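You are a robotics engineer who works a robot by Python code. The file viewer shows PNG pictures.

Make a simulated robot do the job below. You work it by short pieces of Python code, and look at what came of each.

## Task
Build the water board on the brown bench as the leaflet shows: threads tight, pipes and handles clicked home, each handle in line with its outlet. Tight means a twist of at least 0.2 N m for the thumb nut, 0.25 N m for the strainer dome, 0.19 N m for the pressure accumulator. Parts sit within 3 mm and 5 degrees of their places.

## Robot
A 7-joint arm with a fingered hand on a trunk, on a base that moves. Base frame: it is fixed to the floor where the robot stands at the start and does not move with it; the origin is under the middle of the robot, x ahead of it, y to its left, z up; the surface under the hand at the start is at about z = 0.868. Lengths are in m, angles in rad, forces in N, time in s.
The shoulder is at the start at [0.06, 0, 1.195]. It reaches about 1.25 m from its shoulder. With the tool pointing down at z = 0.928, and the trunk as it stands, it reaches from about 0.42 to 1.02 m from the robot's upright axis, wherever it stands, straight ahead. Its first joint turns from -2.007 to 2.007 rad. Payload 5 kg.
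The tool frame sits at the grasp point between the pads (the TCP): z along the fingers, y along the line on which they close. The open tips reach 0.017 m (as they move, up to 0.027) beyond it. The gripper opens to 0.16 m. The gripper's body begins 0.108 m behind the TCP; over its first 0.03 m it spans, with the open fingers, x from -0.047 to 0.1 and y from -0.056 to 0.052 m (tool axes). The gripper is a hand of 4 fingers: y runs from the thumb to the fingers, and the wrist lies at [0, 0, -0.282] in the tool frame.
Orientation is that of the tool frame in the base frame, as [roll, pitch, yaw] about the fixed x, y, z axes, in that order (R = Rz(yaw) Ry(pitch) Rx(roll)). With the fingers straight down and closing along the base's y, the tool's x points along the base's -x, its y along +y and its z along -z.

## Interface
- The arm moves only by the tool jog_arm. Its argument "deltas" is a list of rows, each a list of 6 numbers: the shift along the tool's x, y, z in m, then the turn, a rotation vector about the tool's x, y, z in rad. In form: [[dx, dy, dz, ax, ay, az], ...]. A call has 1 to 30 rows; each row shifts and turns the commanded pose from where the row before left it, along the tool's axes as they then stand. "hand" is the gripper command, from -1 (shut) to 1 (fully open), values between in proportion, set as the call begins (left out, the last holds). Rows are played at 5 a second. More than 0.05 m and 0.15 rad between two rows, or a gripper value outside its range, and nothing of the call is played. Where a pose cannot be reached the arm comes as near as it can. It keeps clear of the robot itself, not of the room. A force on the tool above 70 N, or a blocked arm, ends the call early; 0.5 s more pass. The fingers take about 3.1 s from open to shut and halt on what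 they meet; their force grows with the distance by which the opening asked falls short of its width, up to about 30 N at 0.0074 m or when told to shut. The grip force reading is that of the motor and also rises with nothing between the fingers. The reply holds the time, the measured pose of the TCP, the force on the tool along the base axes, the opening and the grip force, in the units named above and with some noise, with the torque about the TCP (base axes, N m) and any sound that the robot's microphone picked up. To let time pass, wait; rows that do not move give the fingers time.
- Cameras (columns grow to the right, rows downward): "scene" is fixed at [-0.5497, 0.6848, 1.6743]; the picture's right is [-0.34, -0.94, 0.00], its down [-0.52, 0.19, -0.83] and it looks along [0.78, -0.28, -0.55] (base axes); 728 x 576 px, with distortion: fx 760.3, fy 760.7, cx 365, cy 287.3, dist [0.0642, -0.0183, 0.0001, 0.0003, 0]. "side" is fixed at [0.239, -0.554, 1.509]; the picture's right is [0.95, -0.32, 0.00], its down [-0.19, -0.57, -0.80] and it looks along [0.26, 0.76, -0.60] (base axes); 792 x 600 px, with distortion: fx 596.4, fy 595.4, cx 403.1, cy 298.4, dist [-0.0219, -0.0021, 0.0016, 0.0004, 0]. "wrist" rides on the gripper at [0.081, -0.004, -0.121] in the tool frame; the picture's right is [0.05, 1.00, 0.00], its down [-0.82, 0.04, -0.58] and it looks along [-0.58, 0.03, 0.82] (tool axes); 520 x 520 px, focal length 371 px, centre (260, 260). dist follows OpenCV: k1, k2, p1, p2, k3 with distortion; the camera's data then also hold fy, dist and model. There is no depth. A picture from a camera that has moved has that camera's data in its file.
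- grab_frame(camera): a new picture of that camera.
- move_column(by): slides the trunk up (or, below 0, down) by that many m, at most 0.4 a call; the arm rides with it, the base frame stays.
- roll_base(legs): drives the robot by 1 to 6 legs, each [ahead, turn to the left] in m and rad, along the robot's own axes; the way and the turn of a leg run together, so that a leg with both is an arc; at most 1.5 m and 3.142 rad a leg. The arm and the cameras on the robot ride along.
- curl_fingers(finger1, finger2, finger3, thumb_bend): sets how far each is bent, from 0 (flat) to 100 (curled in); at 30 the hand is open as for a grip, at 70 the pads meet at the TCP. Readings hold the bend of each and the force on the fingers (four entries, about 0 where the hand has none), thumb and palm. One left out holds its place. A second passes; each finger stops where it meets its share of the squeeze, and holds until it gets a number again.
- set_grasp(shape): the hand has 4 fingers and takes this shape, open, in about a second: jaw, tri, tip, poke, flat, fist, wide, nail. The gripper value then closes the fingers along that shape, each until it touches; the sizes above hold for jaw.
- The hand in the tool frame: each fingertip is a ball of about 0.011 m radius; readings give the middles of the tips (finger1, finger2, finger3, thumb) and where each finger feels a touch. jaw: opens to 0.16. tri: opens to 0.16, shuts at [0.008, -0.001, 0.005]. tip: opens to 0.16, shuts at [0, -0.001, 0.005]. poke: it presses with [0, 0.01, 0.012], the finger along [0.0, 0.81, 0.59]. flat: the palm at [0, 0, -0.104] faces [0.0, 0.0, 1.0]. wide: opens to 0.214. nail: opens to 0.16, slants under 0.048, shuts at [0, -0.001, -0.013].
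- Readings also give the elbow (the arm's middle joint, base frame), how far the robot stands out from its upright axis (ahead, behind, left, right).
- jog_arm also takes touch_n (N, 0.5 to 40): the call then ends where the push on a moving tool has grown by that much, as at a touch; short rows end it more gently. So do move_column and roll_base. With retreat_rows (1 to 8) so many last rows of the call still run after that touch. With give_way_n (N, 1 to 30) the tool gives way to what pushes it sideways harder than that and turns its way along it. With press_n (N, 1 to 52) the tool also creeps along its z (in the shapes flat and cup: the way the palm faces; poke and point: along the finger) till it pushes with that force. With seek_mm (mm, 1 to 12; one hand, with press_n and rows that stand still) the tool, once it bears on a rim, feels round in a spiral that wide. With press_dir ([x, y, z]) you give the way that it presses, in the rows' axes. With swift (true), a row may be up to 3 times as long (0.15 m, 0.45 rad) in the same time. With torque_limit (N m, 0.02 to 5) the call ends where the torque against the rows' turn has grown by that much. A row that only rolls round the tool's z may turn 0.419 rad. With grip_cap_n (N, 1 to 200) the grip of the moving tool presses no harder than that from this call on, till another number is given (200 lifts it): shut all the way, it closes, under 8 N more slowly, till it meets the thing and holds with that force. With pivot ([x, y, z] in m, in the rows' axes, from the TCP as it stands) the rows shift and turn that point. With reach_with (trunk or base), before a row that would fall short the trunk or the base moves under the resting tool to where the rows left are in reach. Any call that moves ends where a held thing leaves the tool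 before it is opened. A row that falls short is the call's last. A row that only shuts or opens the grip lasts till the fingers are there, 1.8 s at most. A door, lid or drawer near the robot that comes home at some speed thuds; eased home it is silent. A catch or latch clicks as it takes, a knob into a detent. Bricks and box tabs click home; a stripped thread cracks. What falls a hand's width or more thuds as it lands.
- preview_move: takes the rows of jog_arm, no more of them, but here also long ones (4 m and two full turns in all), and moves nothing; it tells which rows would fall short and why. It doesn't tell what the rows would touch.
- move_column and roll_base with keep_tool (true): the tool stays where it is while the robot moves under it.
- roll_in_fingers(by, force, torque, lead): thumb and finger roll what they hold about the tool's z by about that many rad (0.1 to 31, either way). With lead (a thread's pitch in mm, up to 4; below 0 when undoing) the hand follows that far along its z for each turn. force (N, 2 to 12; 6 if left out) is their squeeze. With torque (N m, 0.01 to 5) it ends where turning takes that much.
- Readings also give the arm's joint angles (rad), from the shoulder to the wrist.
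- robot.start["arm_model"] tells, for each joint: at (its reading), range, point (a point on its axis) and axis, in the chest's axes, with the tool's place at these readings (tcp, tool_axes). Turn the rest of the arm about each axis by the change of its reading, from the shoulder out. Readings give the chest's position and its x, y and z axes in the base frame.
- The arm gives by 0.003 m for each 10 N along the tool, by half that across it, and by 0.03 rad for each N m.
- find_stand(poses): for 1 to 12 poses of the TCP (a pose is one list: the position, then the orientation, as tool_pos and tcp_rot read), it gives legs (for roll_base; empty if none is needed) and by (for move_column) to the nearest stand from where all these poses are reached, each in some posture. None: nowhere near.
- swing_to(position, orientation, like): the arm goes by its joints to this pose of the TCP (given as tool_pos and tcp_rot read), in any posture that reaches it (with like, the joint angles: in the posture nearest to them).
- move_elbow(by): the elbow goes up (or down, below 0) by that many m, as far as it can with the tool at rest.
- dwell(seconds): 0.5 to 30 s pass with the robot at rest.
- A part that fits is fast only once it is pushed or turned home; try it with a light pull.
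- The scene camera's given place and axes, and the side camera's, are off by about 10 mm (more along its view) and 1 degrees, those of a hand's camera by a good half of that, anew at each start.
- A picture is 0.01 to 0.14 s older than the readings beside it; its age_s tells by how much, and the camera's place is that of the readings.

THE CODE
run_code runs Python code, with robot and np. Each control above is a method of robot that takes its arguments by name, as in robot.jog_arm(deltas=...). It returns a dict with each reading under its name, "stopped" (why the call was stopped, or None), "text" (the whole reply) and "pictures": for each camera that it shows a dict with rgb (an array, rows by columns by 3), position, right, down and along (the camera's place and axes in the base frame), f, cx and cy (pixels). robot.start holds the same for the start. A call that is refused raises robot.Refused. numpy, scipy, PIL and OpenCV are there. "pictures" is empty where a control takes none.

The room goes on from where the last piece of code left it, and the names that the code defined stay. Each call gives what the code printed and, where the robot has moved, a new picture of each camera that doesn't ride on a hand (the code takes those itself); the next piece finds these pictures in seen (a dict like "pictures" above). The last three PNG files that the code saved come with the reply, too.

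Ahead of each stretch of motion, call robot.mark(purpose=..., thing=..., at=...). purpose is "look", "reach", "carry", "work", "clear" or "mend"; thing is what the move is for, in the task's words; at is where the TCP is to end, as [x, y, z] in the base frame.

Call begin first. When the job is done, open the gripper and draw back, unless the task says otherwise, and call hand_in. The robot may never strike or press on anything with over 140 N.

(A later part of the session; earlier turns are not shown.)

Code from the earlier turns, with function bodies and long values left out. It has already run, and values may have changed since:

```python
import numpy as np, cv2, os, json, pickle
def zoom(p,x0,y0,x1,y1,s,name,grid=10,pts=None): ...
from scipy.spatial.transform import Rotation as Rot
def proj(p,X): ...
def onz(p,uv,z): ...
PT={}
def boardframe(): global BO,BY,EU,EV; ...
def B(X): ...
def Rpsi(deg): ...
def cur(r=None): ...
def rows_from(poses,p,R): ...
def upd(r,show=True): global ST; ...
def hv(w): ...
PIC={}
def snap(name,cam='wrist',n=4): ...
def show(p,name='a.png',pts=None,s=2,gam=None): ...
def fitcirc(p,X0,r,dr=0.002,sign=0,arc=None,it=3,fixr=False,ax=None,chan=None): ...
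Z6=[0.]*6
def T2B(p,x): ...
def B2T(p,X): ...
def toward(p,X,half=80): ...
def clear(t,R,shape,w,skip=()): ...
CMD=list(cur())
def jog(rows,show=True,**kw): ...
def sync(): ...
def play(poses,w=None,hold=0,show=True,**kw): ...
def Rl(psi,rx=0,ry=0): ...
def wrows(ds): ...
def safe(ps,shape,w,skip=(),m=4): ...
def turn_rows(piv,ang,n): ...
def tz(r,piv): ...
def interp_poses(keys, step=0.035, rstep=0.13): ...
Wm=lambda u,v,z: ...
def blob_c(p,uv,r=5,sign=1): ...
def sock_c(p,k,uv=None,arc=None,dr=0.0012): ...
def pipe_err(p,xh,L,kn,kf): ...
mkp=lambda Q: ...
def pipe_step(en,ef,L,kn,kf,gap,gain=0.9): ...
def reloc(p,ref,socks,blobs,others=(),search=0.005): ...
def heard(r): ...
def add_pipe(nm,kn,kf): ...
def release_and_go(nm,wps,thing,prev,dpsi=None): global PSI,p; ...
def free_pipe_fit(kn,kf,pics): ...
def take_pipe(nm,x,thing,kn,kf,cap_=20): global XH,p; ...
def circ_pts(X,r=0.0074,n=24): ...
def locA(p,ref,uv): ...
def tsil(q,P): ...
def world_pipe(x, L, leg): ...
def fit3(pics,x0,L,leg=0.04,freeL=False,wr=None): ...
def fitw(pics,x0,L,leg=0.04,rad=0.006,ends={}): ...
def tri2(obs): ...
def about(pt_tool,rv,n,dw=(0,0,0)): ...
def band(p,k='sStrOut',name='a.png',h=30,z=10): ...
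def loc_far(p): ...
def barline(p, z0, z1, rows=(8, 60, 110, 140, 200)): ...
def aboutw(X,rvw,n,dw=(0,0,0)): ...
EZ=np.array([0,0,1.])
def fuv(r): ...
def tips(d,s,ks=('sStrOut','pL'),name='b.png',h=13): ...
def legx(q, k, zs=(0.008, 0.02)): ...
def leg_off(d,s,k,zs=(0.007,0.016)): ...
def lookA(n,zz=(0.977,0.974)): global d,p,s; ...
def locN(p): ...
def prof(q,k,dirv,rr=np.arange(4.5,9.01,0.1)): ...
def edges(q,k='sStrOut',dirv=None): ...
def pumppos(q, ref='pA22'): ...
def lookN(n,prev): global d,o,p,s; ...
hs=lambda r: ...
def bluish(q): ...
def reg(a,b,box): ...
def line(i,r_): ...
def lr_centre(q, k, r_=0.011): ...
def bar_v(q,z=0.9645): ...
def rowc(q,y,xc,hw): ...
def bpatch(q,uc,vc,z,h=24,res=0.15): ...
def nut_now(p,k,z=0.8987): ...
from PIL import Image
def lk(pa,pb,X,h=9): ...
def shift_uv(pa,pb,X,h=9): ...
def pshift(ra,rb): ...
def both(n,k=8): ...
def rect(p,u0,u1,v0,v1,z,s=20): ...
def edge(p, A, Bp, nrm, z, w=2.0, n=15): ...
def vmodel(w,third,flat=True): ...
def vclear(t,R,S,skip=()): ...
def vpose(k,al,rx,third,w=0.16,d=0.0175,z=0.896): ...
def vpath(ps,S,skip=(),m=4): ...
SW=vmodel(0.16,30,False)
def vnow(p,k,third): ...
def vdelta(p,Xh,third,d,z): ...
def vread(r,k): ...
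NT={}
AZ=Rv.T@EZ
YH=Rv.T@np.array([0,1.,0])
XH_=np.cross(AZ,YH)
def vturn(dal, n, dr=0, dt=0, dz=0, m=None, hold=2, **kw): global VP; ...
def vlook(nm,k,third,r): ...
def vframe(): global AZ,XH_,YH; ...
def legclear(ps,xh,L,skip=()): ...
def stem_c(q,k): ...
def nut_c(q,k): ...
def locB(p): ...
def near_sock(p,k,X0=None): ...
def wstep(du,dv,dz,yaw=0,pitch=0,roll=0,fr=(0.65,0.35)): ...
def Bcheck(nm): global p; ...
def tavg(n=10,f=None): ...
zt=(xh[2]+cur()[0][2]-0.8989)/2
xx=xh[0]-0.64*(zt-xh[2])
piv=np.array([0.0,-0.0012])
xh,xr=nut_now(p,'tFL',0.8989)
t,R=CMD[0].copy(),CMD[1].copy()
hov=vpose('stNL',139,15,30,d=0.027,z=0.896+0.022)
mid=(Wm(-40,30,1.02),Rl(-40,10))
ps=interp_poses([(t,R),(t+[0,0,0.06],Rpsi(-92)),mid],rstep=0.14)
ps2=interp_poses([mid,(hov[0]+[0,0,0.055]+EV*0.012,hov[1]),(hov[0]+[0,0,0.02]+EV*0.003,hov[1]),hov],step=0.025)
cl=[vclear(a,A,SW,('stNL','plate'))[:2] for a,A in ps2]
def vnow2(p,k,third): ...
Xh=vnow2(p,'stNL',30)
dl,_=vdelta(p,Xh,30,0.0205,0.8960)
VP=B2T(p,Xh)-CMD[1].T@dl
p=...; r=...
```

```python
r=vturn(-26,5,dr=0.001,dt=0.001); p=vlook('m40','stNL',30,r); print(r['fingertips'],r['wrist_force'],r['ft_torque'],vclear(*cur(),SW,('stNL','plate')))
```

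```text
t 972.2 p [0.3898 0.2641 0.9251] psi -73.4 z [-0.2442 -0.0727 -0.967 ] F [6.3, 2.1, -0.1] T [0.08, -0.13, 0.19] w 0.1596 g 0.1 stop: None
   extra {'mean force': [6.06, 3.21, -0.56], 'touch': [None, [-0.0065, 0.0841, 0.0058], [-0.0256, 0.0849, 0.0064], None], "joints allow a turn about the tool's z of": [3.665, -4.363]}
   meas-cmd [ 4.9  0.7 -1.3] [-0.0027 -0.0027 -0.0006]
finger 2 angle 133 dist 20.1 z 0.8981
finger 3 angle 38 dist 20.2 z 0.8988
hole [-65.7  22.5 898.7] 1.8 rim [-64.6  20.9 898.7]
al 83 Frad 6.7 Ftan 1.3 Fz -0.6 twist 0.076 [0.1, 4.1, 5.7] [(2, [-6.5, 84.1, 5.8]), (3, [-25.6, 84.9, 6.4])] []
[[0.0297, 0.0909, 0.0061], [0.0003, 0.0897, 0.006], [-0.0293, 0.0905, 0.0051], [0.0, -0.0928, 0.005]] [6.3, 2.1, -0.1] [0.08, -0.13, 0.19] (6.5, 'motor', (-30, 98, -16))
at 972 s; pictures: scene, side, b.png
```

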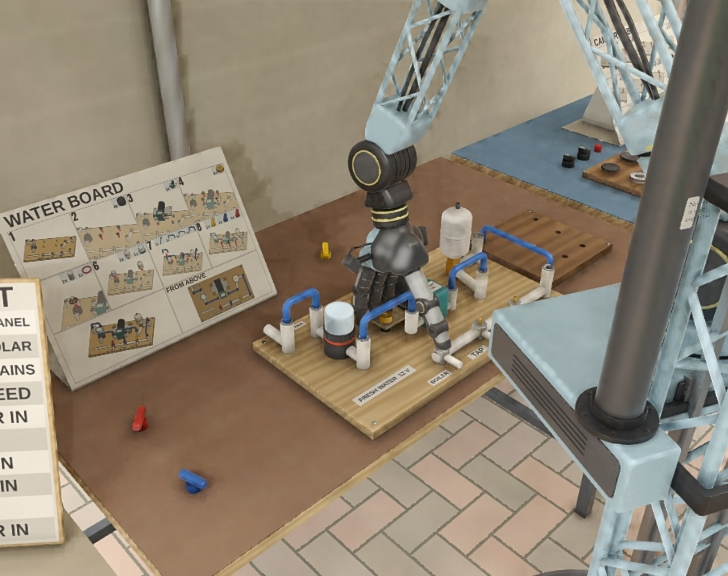

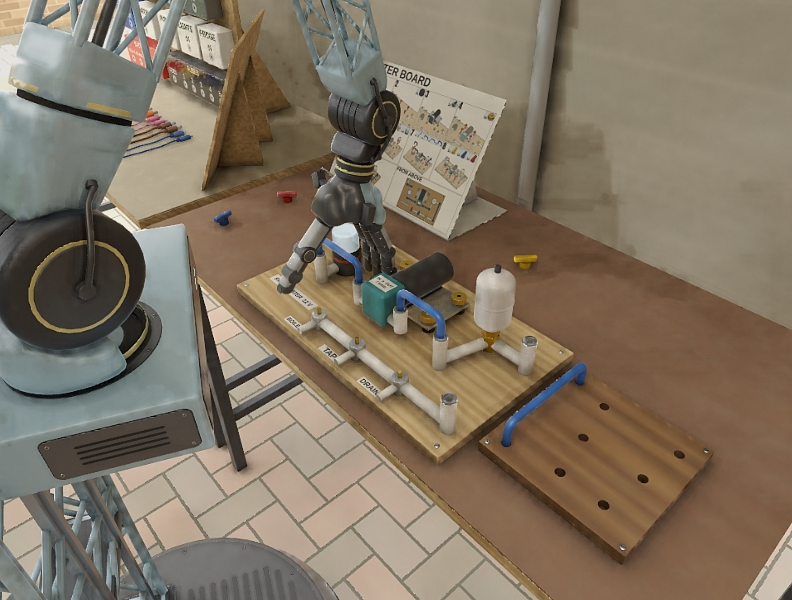

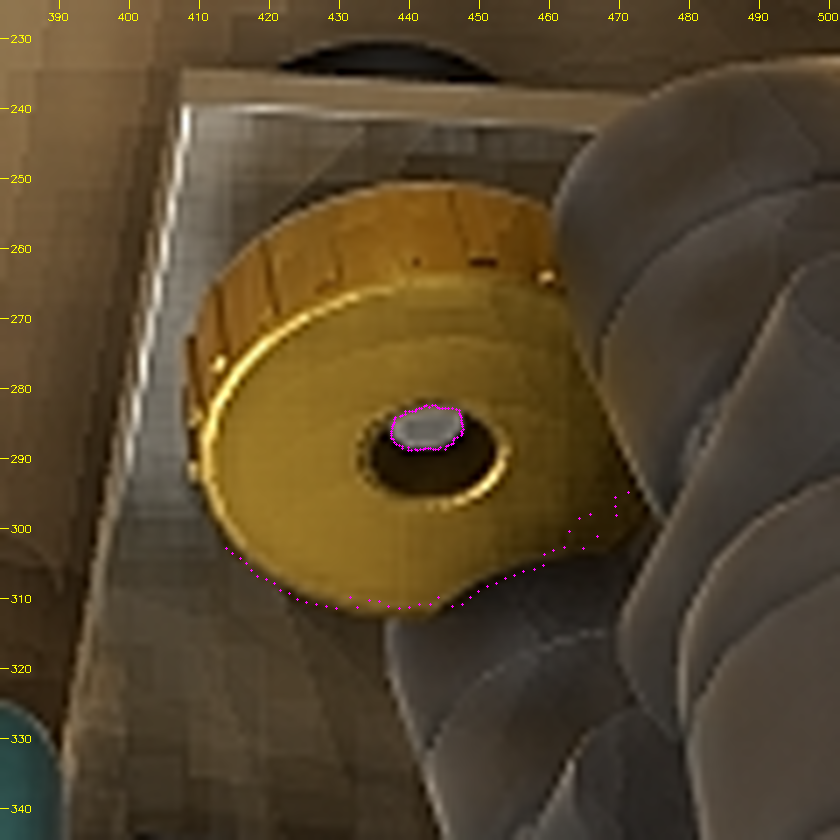

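```python
def vrows(dal,n,dr=0,dt=0,dz=0,m=None):
    global VP
    m=m or n; rows=[]; rv=AZ*np.radians(dal)/n; Q=Rot.from_rotvec(rv).as_matrix()
    for i in range(n):
        s=(-dr*YH+dt*XH_+dz*AZ)/m if i<m else np.zeros(3)
        P=VP-s; rows.append(np.r_[VP-Q@P,rv]); VP=P
    return rows
def twist(r,k,Xt=None):
    t_,R_=cur(r); Xt=NT[k] if Xt is None else Xt; out=[]
    for F in (r['wrist_force'],r.get('mean force',r['wrist_force'])): out.append(round(float((np.array(r['ft_torque'])-np.cross(R_@Xt,F))[2]),3))
    return out
rows=vrows(0,2,dr=-0.0135,dt=-0.001,dz=0.0003)+vrows(50,7)+vrows(0,3,dr=0.0175,dz=-0.0008)
r=jog(rows+[Z6]); vread(r,'stNL'); print(vclear(*cur(),SW,('stNL','plate')))
if min(r['finger forces'][1:3])>2.5 and r['finger forces'][0]<0.5:
    r=vturn(-24,6,dr=0.002,dt=-0.002,dz=-0.0005,hold=3); p=vlook('m41','stNL',30,r); print(r['fingertips'],twist(r,'stNL'))
```

```text
t 975.4 p [0.4199 0.2029 0.9245] psi -23.6 z [-0.0988 -0.2264 -0.969 ] F [4.1, 8.2, -1.3] T [0.13, -0.03, 0.1] w 0.16 g 0.0 stop: None
   extra {'touch': [None, [-0.005, 0.0896, 0.0035], [-0.0243, 0.0897, 0.0049], None], "joints allow a turn about the tool's z of": [4.712, -3.491]}
   meas-cmd [ 0.9  1.6 -0.9] [-0.0093  0.0007  0.0016]
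al 133 Frad 9.2 Ftan -0.5 Fz -1.3 twist -0.002 [0.2, 6.0, 3.4] [(2, [-5.0, 89.6, 3.5]), (3, [-24.3, 89.7, 4.9])] []
(9.4, 'pipeA', (30, 76, -64))
t 977.7 p [0.3999 0.2285 0.9243] psi -46.4 z [-0.174  -0.1684 -0.9702] F [10.2, 14.5, -1.4] T [0.35, -0.19, 0.59] w 0.16 g 0.1 stop: None
   extra {'mean force': [9.38, 15.34, -1.48], 'touch': [None, [-0.0058, 0.0856, 0.0058], [-0.025, 0.0859, 0.0058], None], "joints allow a turn about the tool's z of": [4.189, -4.014]}
   meas-cmd [ 4.9  4.8 -0.5] [-0.0123 -0.0086 -0.018 ]
finger 2 angle 154 dist 20.5 z 0.8973
finger 3 angle 67 dist 22.7 z 0.8968
hole [-66.1  22.5 898.7] 3.5 rim [-65.5  24.3 898.7]
al 110 Frad 17.4 Ftan 4.6 Fz -1.5 twist 0.097 [0.0, 12.5, 9.1] [(2, [-5.8, 85.6, 5.8]), (3, [-25.0, 85.9, 5.8])] []
[[0.0297, 0.0909, 0.0061], [0.0002, 0.0908, 0.0059], [-0.0296, 0.0926, 0.0061], [-0.0005, -0.0931, 0.0045]] [0.097, 0.013]
at 978 s; pictures: scene, side, b.png
```

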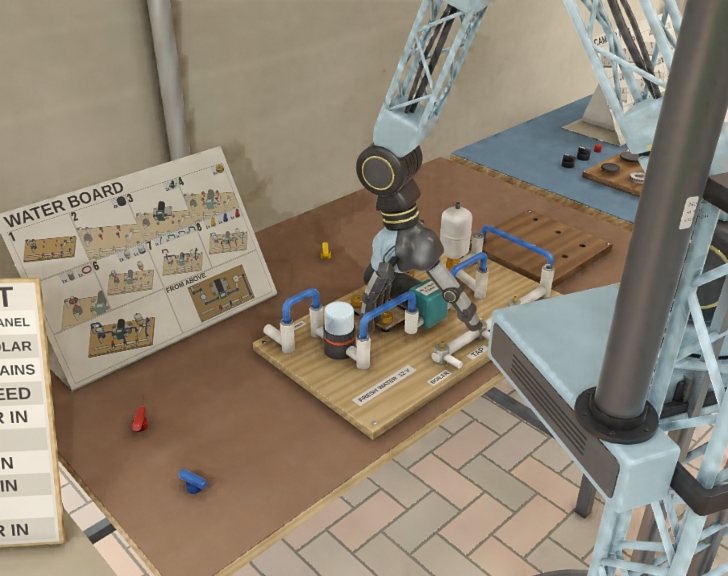

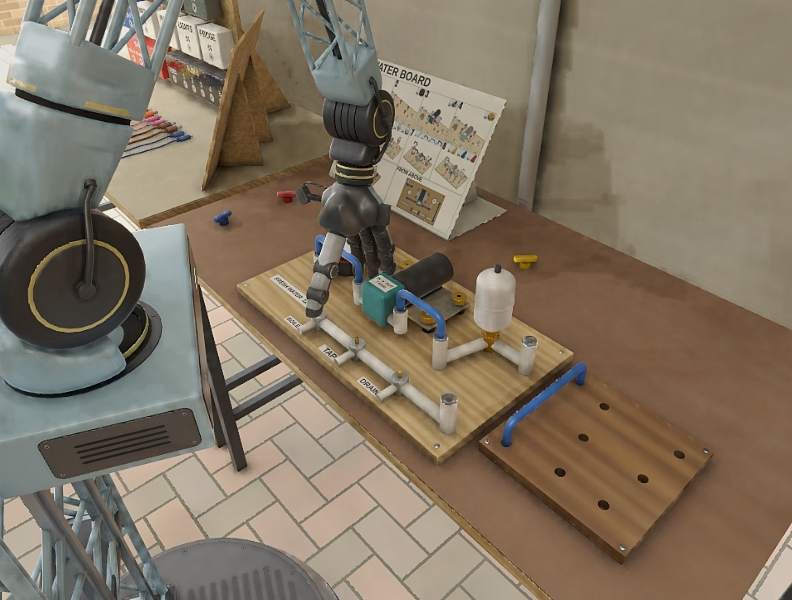

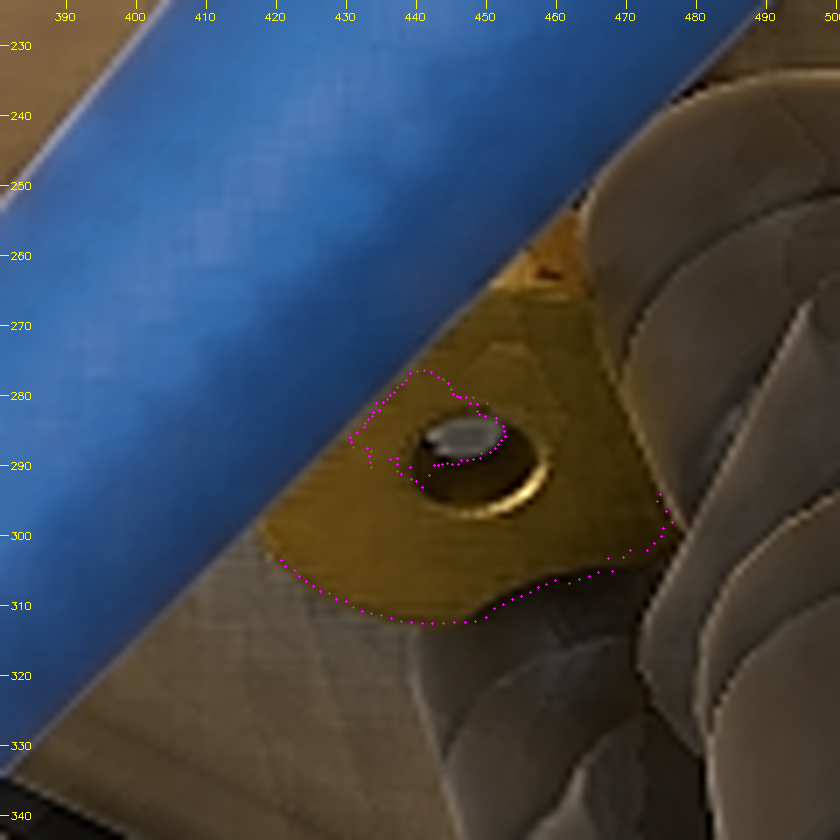

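```python
def vlook(nm,k,third,r):
    p=snap(nm,n=6); Xh=vnow2(p,k,third)
    X2,rr,res,E=fitcirc(p,Xh,0.0037,dr=0.0007,sign=1,it=3,fixr=True); print('hole',np.round(B(X2),1))
    NT[k]=B2T(p,(Xh+X2)/2); vread(r,k); print('NT',np.round(NT[k]*1000,1),'twist',twist(r,k),np.round(np.array(r['fingertips'])[:3,1]*1000,1)); return p
r=vturn(-26,6,dr=0.001,dt=-0.001,dz=-0.0003,hold=4); p=vlook('m42','stNL',30,r); print(vclear(*cur(),SW,('stNL','plate')))
```

```text
t 980.0 p [0.3891 0.2612 0.9235] psi -72.9 z [-0.2246 -0.067  -0.9721] F [18.7, 8.1, -0.5] T [0.2, -0.46, 0.52] w 0.1598 g 0.1 stop: None
   extra {'mean force': [18.35, 9.32, 0.14], 'touch': [None, [-0.0046, 0.0862, 0.0066], [-0.0246, 0.0847, 0.0052], None], "joints allow a turn about the tool's z of": [3.84, -4.363]}
   meas-cmd [ 7.2  1.9 -1. ] [-0.0184 -0.0035 -0.0048]
finger 2 angle 133 dist 20.5 z 0.8961
finger 3 angle 35 dist 19.4 z 0.8951
rim [-64.3  22.6 898.9] 0.18
hole [-65.3  22.8 898.9]
al 84 Frad 20.3 Ftan 3.5 Fz 0.1 twist 0.059 [0.0, 14.2, 10.4] [(2, [-4.6, 86.2, 6.6]), (3, [-24.6, 84.7, 5.2])] []
NT [-14.7  77.    6.4] twist [0.059, -0.035] [90.9 90.8 90.3]
(4.9, 'motor', (-30, 98, -16))
at 980 s; pictures: scene, side, b.png
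```

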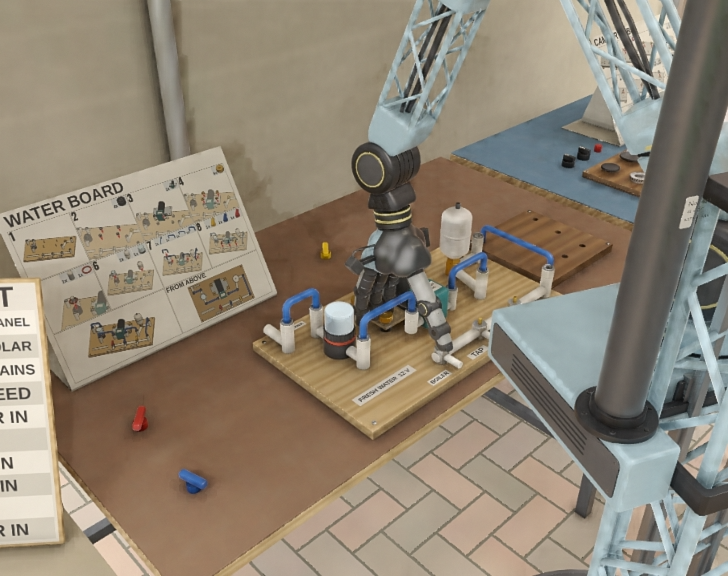

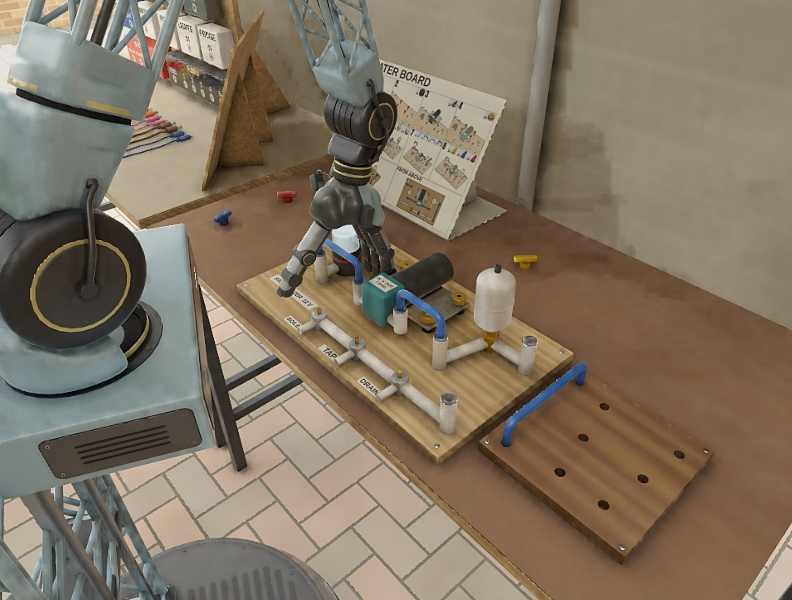

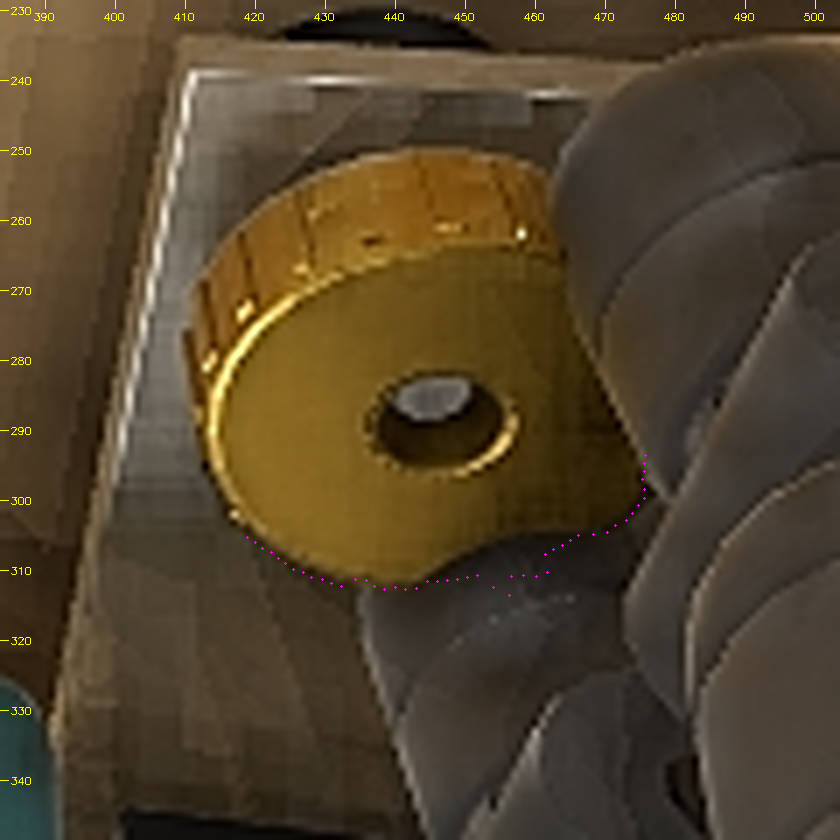

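```python
rows=vrows(0,2,dr=-0.0195,dt=0.003,dz=0.0012)+vrows(50,7)+vrows(0,3,dr=0.0175,dz=-0.0005)
r=jog(rows+[Z6]); vread(r,'stNL'); print(vclear(*cur(),SW,('stNL','plate')))
if min(r['finger forces'][1:3])>2.5 and r['finger forces'][0]<0.5:
    r=vturn(-32,7,dr=0.002,dt=-0.002,dz=-0.0005,hold=4); p=vlook('m43','stNL',30,r)
```

```text
t 983.1 p [0.419  0.2011 0.9244] psi -24.0 z [-0.097  -0.2335 -0.9675] F [2.0, 4.1, 0.1] T [0.04, -0.06, 0.03] w 0.1598 g 0.0 stop: None
   extra {'touch': [None, [-0.0026, 0.0916, 0.0031], [-0.0248, 0.0881, 0.0048], None], "joints allow a turn about the tool's z of": [4.712, -3.491]}
   meas-cmd [-3.  -1.5 -0.5] [0.0041 0.0033 0.0121]
al 133 Frad 4.6 Ftan -0.2 Fz 0.1 twist -0.025 [0.0, 4.2, 1.8] [(2, [-2.6, 91.6, 3.1]), (3, [-24.8, 88.1, 4.8])] []
(8.1, 'pipeA', (30, 62, -76))
at 983 s; pictures: scene, side
```

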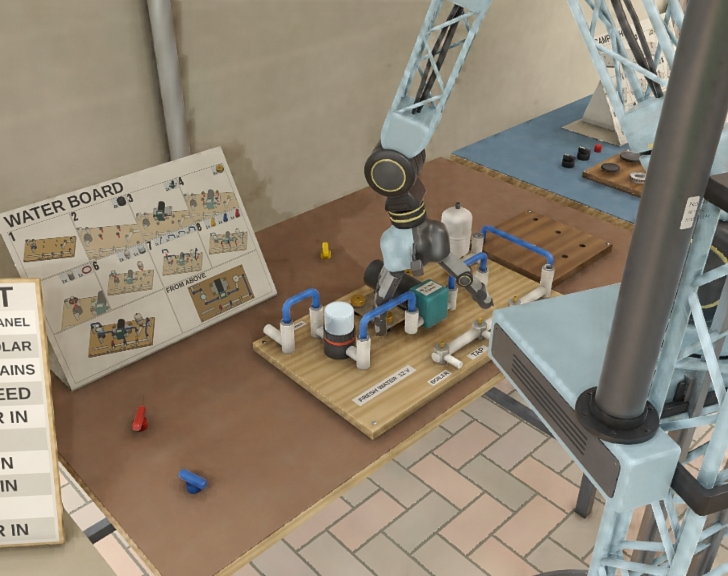

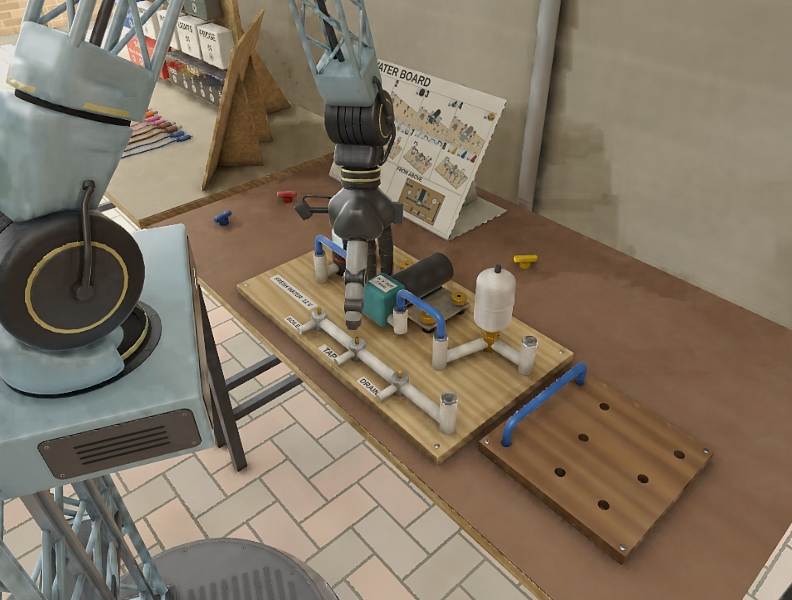

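```python
r=vturn(-32,7,dr=0.002,dt=-0.002,dz=-0.0005,hold=4); p=vlook('m43','stNL',30,r)
```

```text
t 986.1 p [0.3901 0.2358 0.9245] psi -54.7 z [-0.1995 -0.144  -0.9693] F [6.1, 8.4, 1.0] T [0.23, -0.22, 0.45] w 0.1597 g 0.0 stop: None
   extra {'mean force': [4.09, 10.65, 0.0], 'touch': [None, [-0.0032, 0.0878, 0.0052], [-0.0252, 0.0896, 0.0053], None], "joints allow a turn about the tool's z of": [4.014, -4.189]}
   meas-cmd [-0.6  1.   0.3] [-0.0021 -0.0045 -0.0113]
finger 2 angle 152 dist 16.7 z 0.8951
finger 3 angle 47 dist 20.9 z 0.8961
rim [-67.   20.4 898.9] 0.24
hole [-67.2  20.3 898.9]
al 102 Frad 9.5 Ftan 6.3 Fz 0.0 twist 0.076 [0.0, 12.6, 9.8] [(2, [-3.2, 87.8, 5.2]), (3, [-25.2, 89.6, 5.3])] []
NT [-12.6  79.    6.1] twist [0.076, -0.145] [90.9 90.5 91.4]
at 986 s; pictures: scene, side, b.png
```

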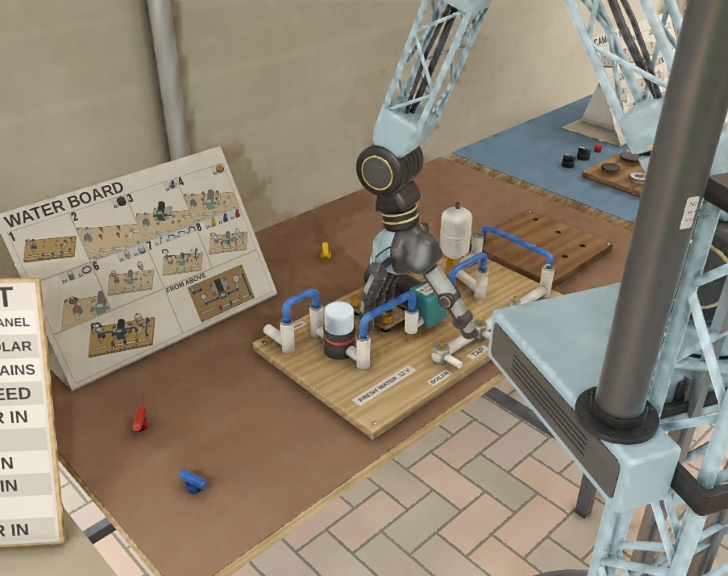

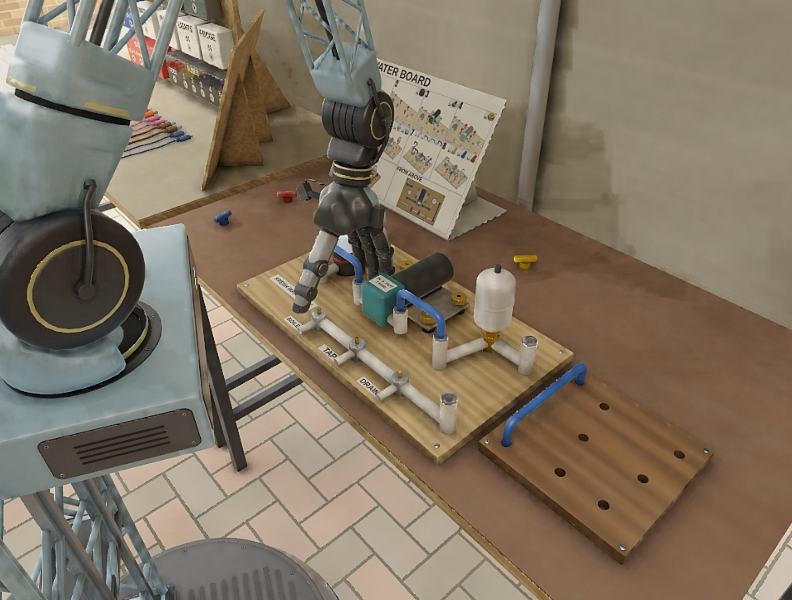

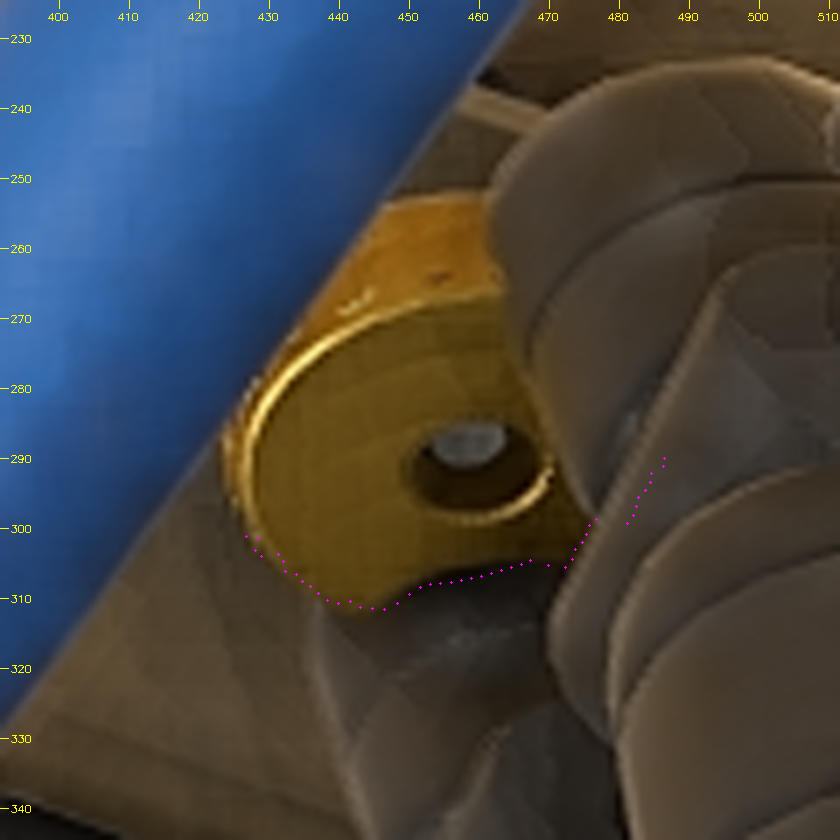

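```python
def hole_c(p,uv,z=0.8989):
    X=onz(p,uv,z); a=toward(p,X,0)[0]
    X2,rr,res,E=fitcirc(p,X,0.0035,dr=0.0012,sign=1,it=4,fixr=True,arc=(a+60,a+300)); return X2,E
p=snap('m43b',n=1); X2,E=hole_c(p,(460,291.5)); NT['stNL']=B2T(p,X2); print(np.round(NT['stNL']*1000,1),B(X2),twist(r,'stNL'))
ims=[zoom(PIC[n],400,240,490,320,5,None,pts=E if n=='m43b' else None) for n in ('m19','m40','m42','m43b')]
Image.fromarray(np.vstack([np.hstack(ims[:2]),np.hstack(ims[2:])])).save('a.png')
```

```text
[-16.8  84.2   6.3] [-59.5819  17.6185 898.9   ] [0.019, -0.216]
at 989 s; pictures: a.png
```

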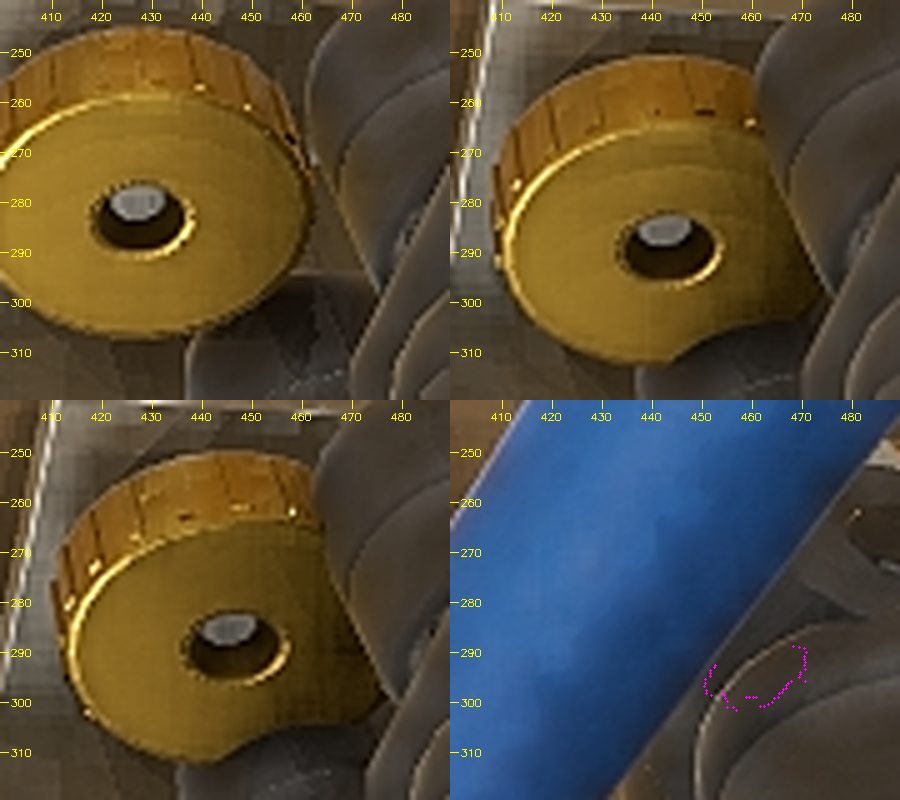

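```python
r=jog([Z6]); print(r['bend'],r['fingertips'],r['finger forces'],r.get('touch'),heard(r))
p=snap('m44',n=2); both('m44',3); show(p,'a.png'); zoom(PIC['m44c'],340,250,470,360,7,'b.png')
for i in range(4): print(np.round(B(T2B(p,r['fingertips'][i])),1))
```

```text
t 990.4 p [0.3843 0.2295 0.9265] psi -56.2 z [-0.2138 -0.1368 -0.9672] F [-9.1, -7.6, 6.1] T [0.34, -0.09, -0.16] w 0.1597 g 0.1 stop: None
   extra {'mean force': [-8.69, -6.33, 8.28], "joints allow a turn about the tool's z of": [4.014, -4.189], 'heard': 'pop'}
   meas-cmd [-6.2 -5.5  2.2] [0.0064 0.0106 0.0178]
[30.0, 36.0, 29.0, 29.0] [[0.0297, 0.0909, 0.0061], [0.0001, 0.076, 0.0121], [-0.0302, 0.0922, 0.0055], [0.0003, -0.0927, 0.0052]] [0.0, 0.0, 0.1, 0.0, 0.0, 0.0] None ['heard: pop']
[-104.7   13.5  897.2]
[-72.7   3.2 895. ]
[-46.1  25.7 897.2]
[ -43.4 -155.6  944.3]
at 991 s; pictures: scene, side, a.png, b.png
```

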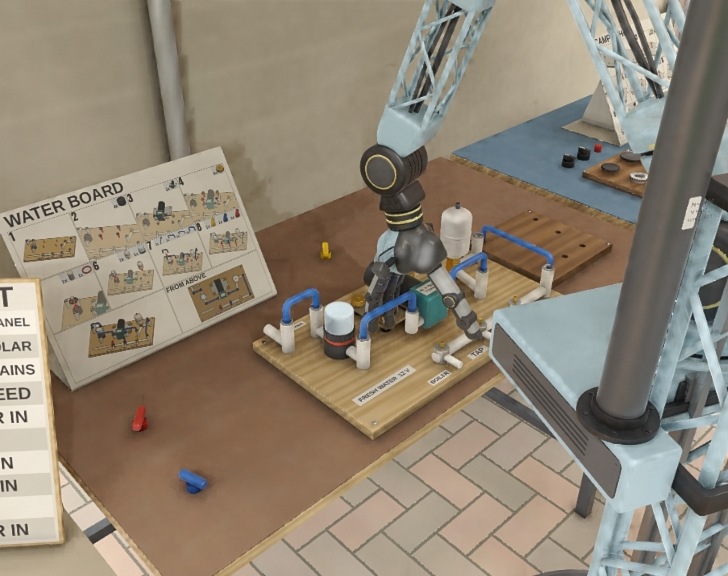

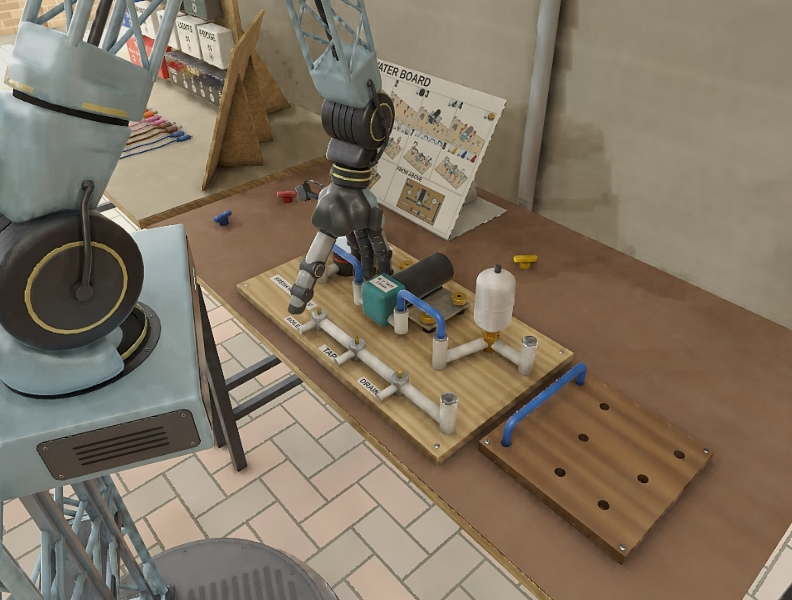

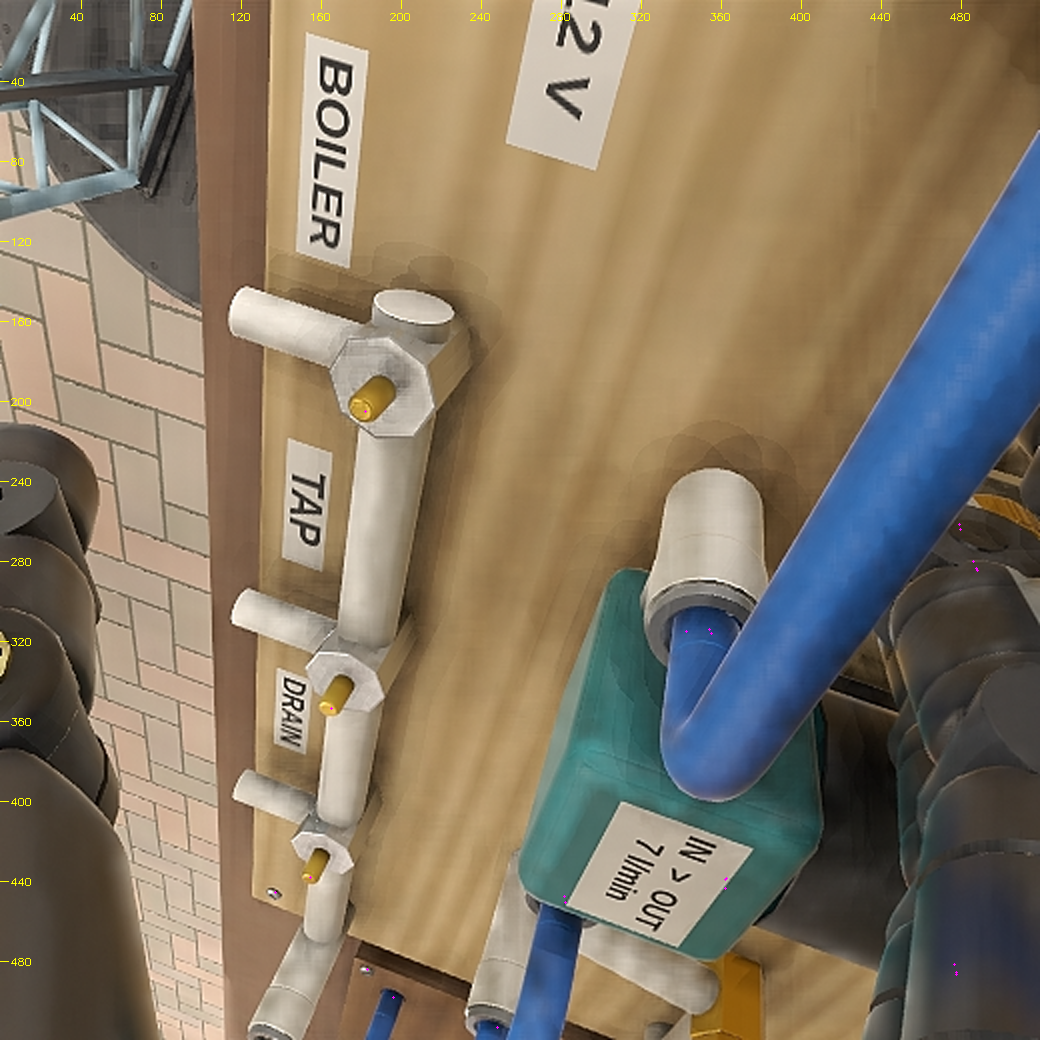

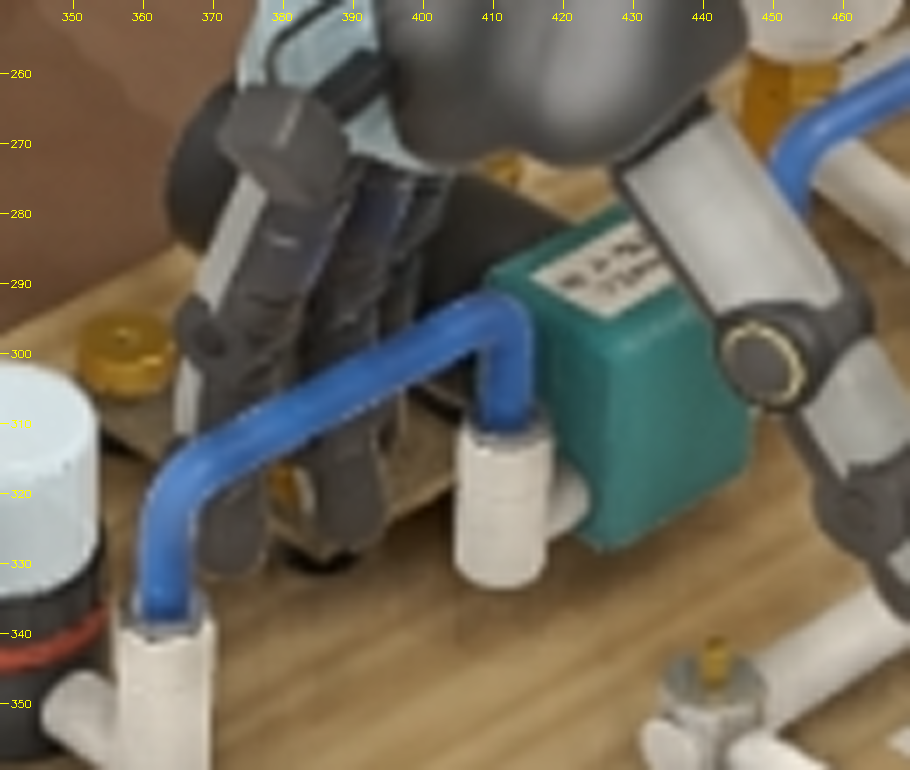

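```python
sync(); t,R=cur()
robot.mark(purpose='mend',thing='thumb nut (near left)',at=[float(v) for v in t+EZ*0.03])
r=jog(wrows([EZ*0.008-EV*0.002,EZ*0.012,EZ*0.010+EV*0.006])+[Z6]*3); print(heard(r),r['bend'],r['fingertips'])
p=snap('m45',n=6); both('m45'); show(p,'a.png'); pshift('m23','m45')
xa=free_pipe_fit('sStrOut','pL',[PIC['m45s'],PIC['m45c']]); xb=free_pipe_fit('pR2','sAccIn',[PIC['m45s'],PIC['m45c']])
```

```text
t 992.4 p [0.3915 0.2325 0.9517] psi -55.8 z [-0.211  -0.1496 -0.966 ] F [0.0, 1.0, 0.8] T [-0.04, 0.0, 0.03] w 0.1597 g 0.1 stop: None
   extra {'mean force': [0.01, 0.12, 0.07], "joints allow a turn about the tool's z of": [4.189, -4.189]}
   meas-cmd [ 3.5  1.4 -4.8] [ 0.005  -0.0122 -0.0071]
[] [30.0, 30.0, 30.0, 28.0] [[0.0297, 0.0909, 0.0061], [0.0002, 0.0914, 0.006], [-0.0299, 0.0904, 0.0067], [-0.0007, -0.0931, 0.0046]]
  label side [ 0.78  0.82 11.77] scene [0.81 0.23 4.3 ]
    pR2 side [ 0.72  0.56 18.76] scene [15.34  3.01 32.02]
     pL side [ 0.48 -0.03  4.01] scene [ 0.75 -0.23  6.61]
     v2 side [ 0.1  -0.09  1.95] scene [ 0.47  2.58 26.7 ]
 sAccIn side [-0.12  0.57 22.52] scene [ 1.11  1.3  20.14]
sStrOut pL xy off [-0.4 -0.  -0.3  0.2] bar z [0.9634 0.962 ] [40, 46]
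pR2 sAccIn xy off [ 0.  -0.5  0.5 -1.1] bar z [0.9643 0.9634] [48, 36]
at 992 s; pictures: scene, side, a.png
```

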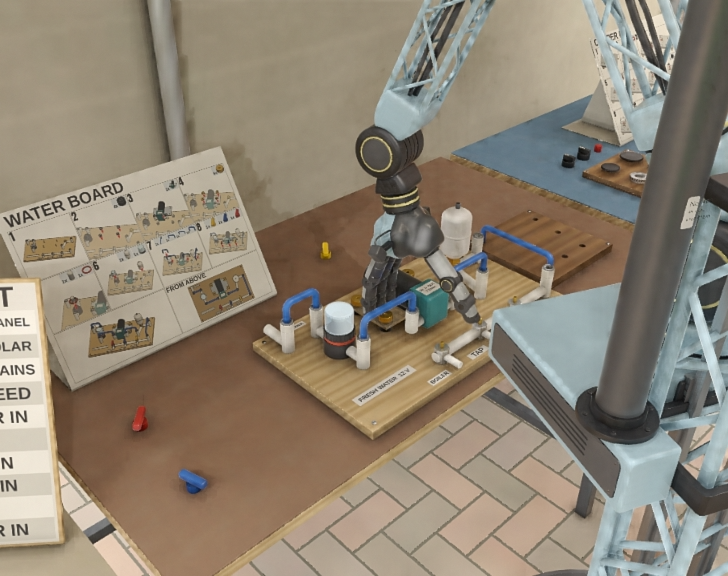

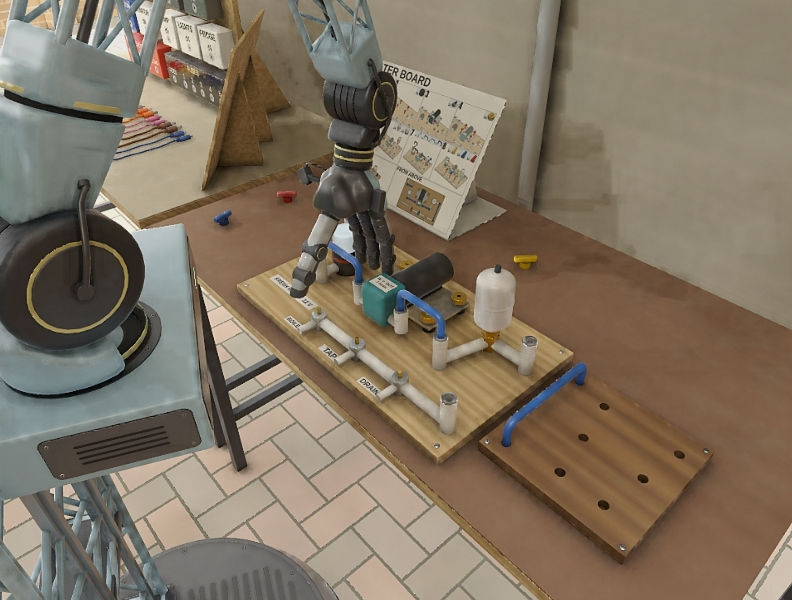

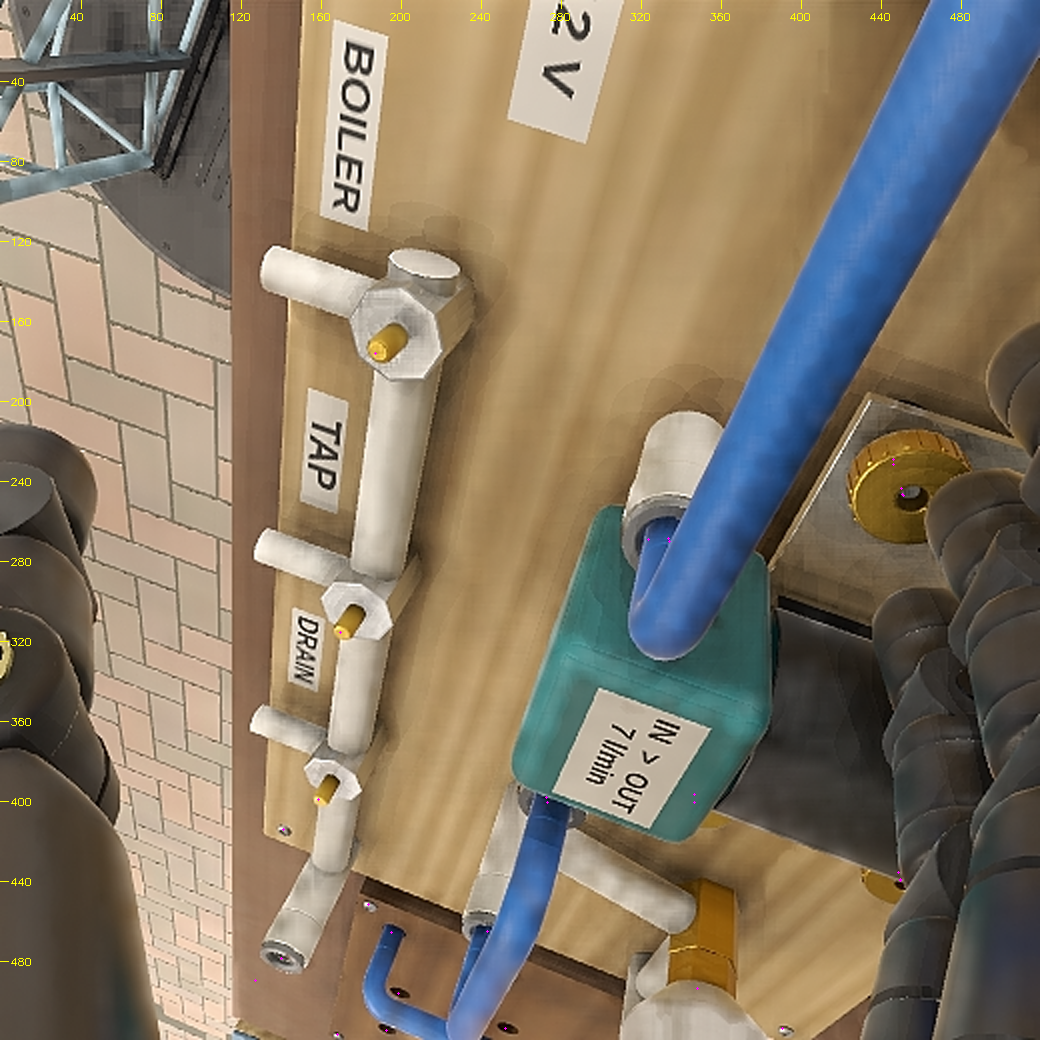

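```python
ims=[]
for nm in ('m18','m23','m34','m40','m42','m45'):
    q=dict(PIC[nm]); q.pop('extra',None)
    X0=np.r_[PT['stNL'][:2],0.8989]; a=toward(q,X0,0)[0]
    arc={'m45':(a+60,a+170),'m40':(a+40,a+170),'m42':(a+40,a+170)}.get(nm,(a+100,a+260))
    Xr,r2,res2,E=fitcirc(q,X0,0.0127,dr=0.003,chan=(-0.3,-1,1.2),it=4,arc=arc,fixr=True)
    b=B(Xr); u0,v0=b[0]-22,b[1]-22
    A=rect(q,u0,u0+40,v0,v0+40,0.884,8)[:320,:320]; C_=rect(q,u0,u0+40,v0,v0+40,0.8989,8)[:320,:320]
    cv2.circle(C_,(176,144),2,(255,0,0),-1); cv2.circle(C_,(176,144),102,(255,0,0),1)
    cv2.line(A,(64,0),(64,320),(255,0,0),1); cv2.line(A,(0,256),(320,256),(255,0,0),1)
    cv2.putText(A,nm,(200,300),0,0.7,(255,255,255),2); ims.append(np.vstack([A,C_])); print(nm,np.round(b,1))
Image.fromarray(np.hstack(ims[:3])).resize((1440,960),Image.LANCZOS).save('a.png'); Image.fromarray(np.hstack(ims[3:])).resize((1440,960),Image.LANCZOS).save('b.png')
print('m23->pB5'); pshift('m23','pB5'); print('pB3->m45'); pshift('pB3','m45'); print('m8->pB3'); pshift('m8','pB3')
```

```text
m18 [-64.9  23.4 898.9]
m23 [-66.2  22.3 898.9]
m34 [-65.4  22.1 898.9]
m40 [-63.2  22.8 898.9]
m42 [-64.7  22.3 898.9]
m45 [-65.9  24.3 898.9]
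m23->pB5
  label side [ 0.15 -1.49 27.39] scene [-0.17 -0.02  3.03]
    pR2 side [-0.17  0.44 18.69] scene [ 0.47  0.75 17.87]
     pL side [-0.58  0.44  3.28] scene [0.06 0.02 3.31]
     v2 side [ 0.08 -0.07  3.09] scene [-0.21  0.1   1.94]
 sAccIn side [ 0.34  0.3  20.69] scene [ 1.1   1.33 20.69]
pB3->m45
  label side [ 0.61  0.1  10.26] scene [0.87 0.13 4.32]
    pR2 side [ 1.17  0.31 19.43] scene [14.94  2.56 32.26]
     pL side [ 0.97 -0.36  3.95] scene [ 0.62 -0.29  6.9 ]
     v2 side [ 0.15 -0.08  2.88] scene [ 2.38  8.36 26.38]
 sAccIn side [-0.36  0.71 22.1 ] scene [ 0.67  1.06 20.29]
m8->pB3
  label side [1.02 0.59 3.5 ] scene [ 1.15  0.68 10.08]
    pR2 side [0.73 1.09 8.71] scene [1.87 1.4  8.11]
     pL side [0.33 0.38 7.79] scene [1.08 0.44 6.16]
     v2 side [-0.02 -0.01  0.98] scene [-0.29 -0.08  4.47]
 sAccIn side [0.35 0.02 6.79] scene [-0.02 -0.18  4.29]
at 992 s; pictures: a.png, b.png
```

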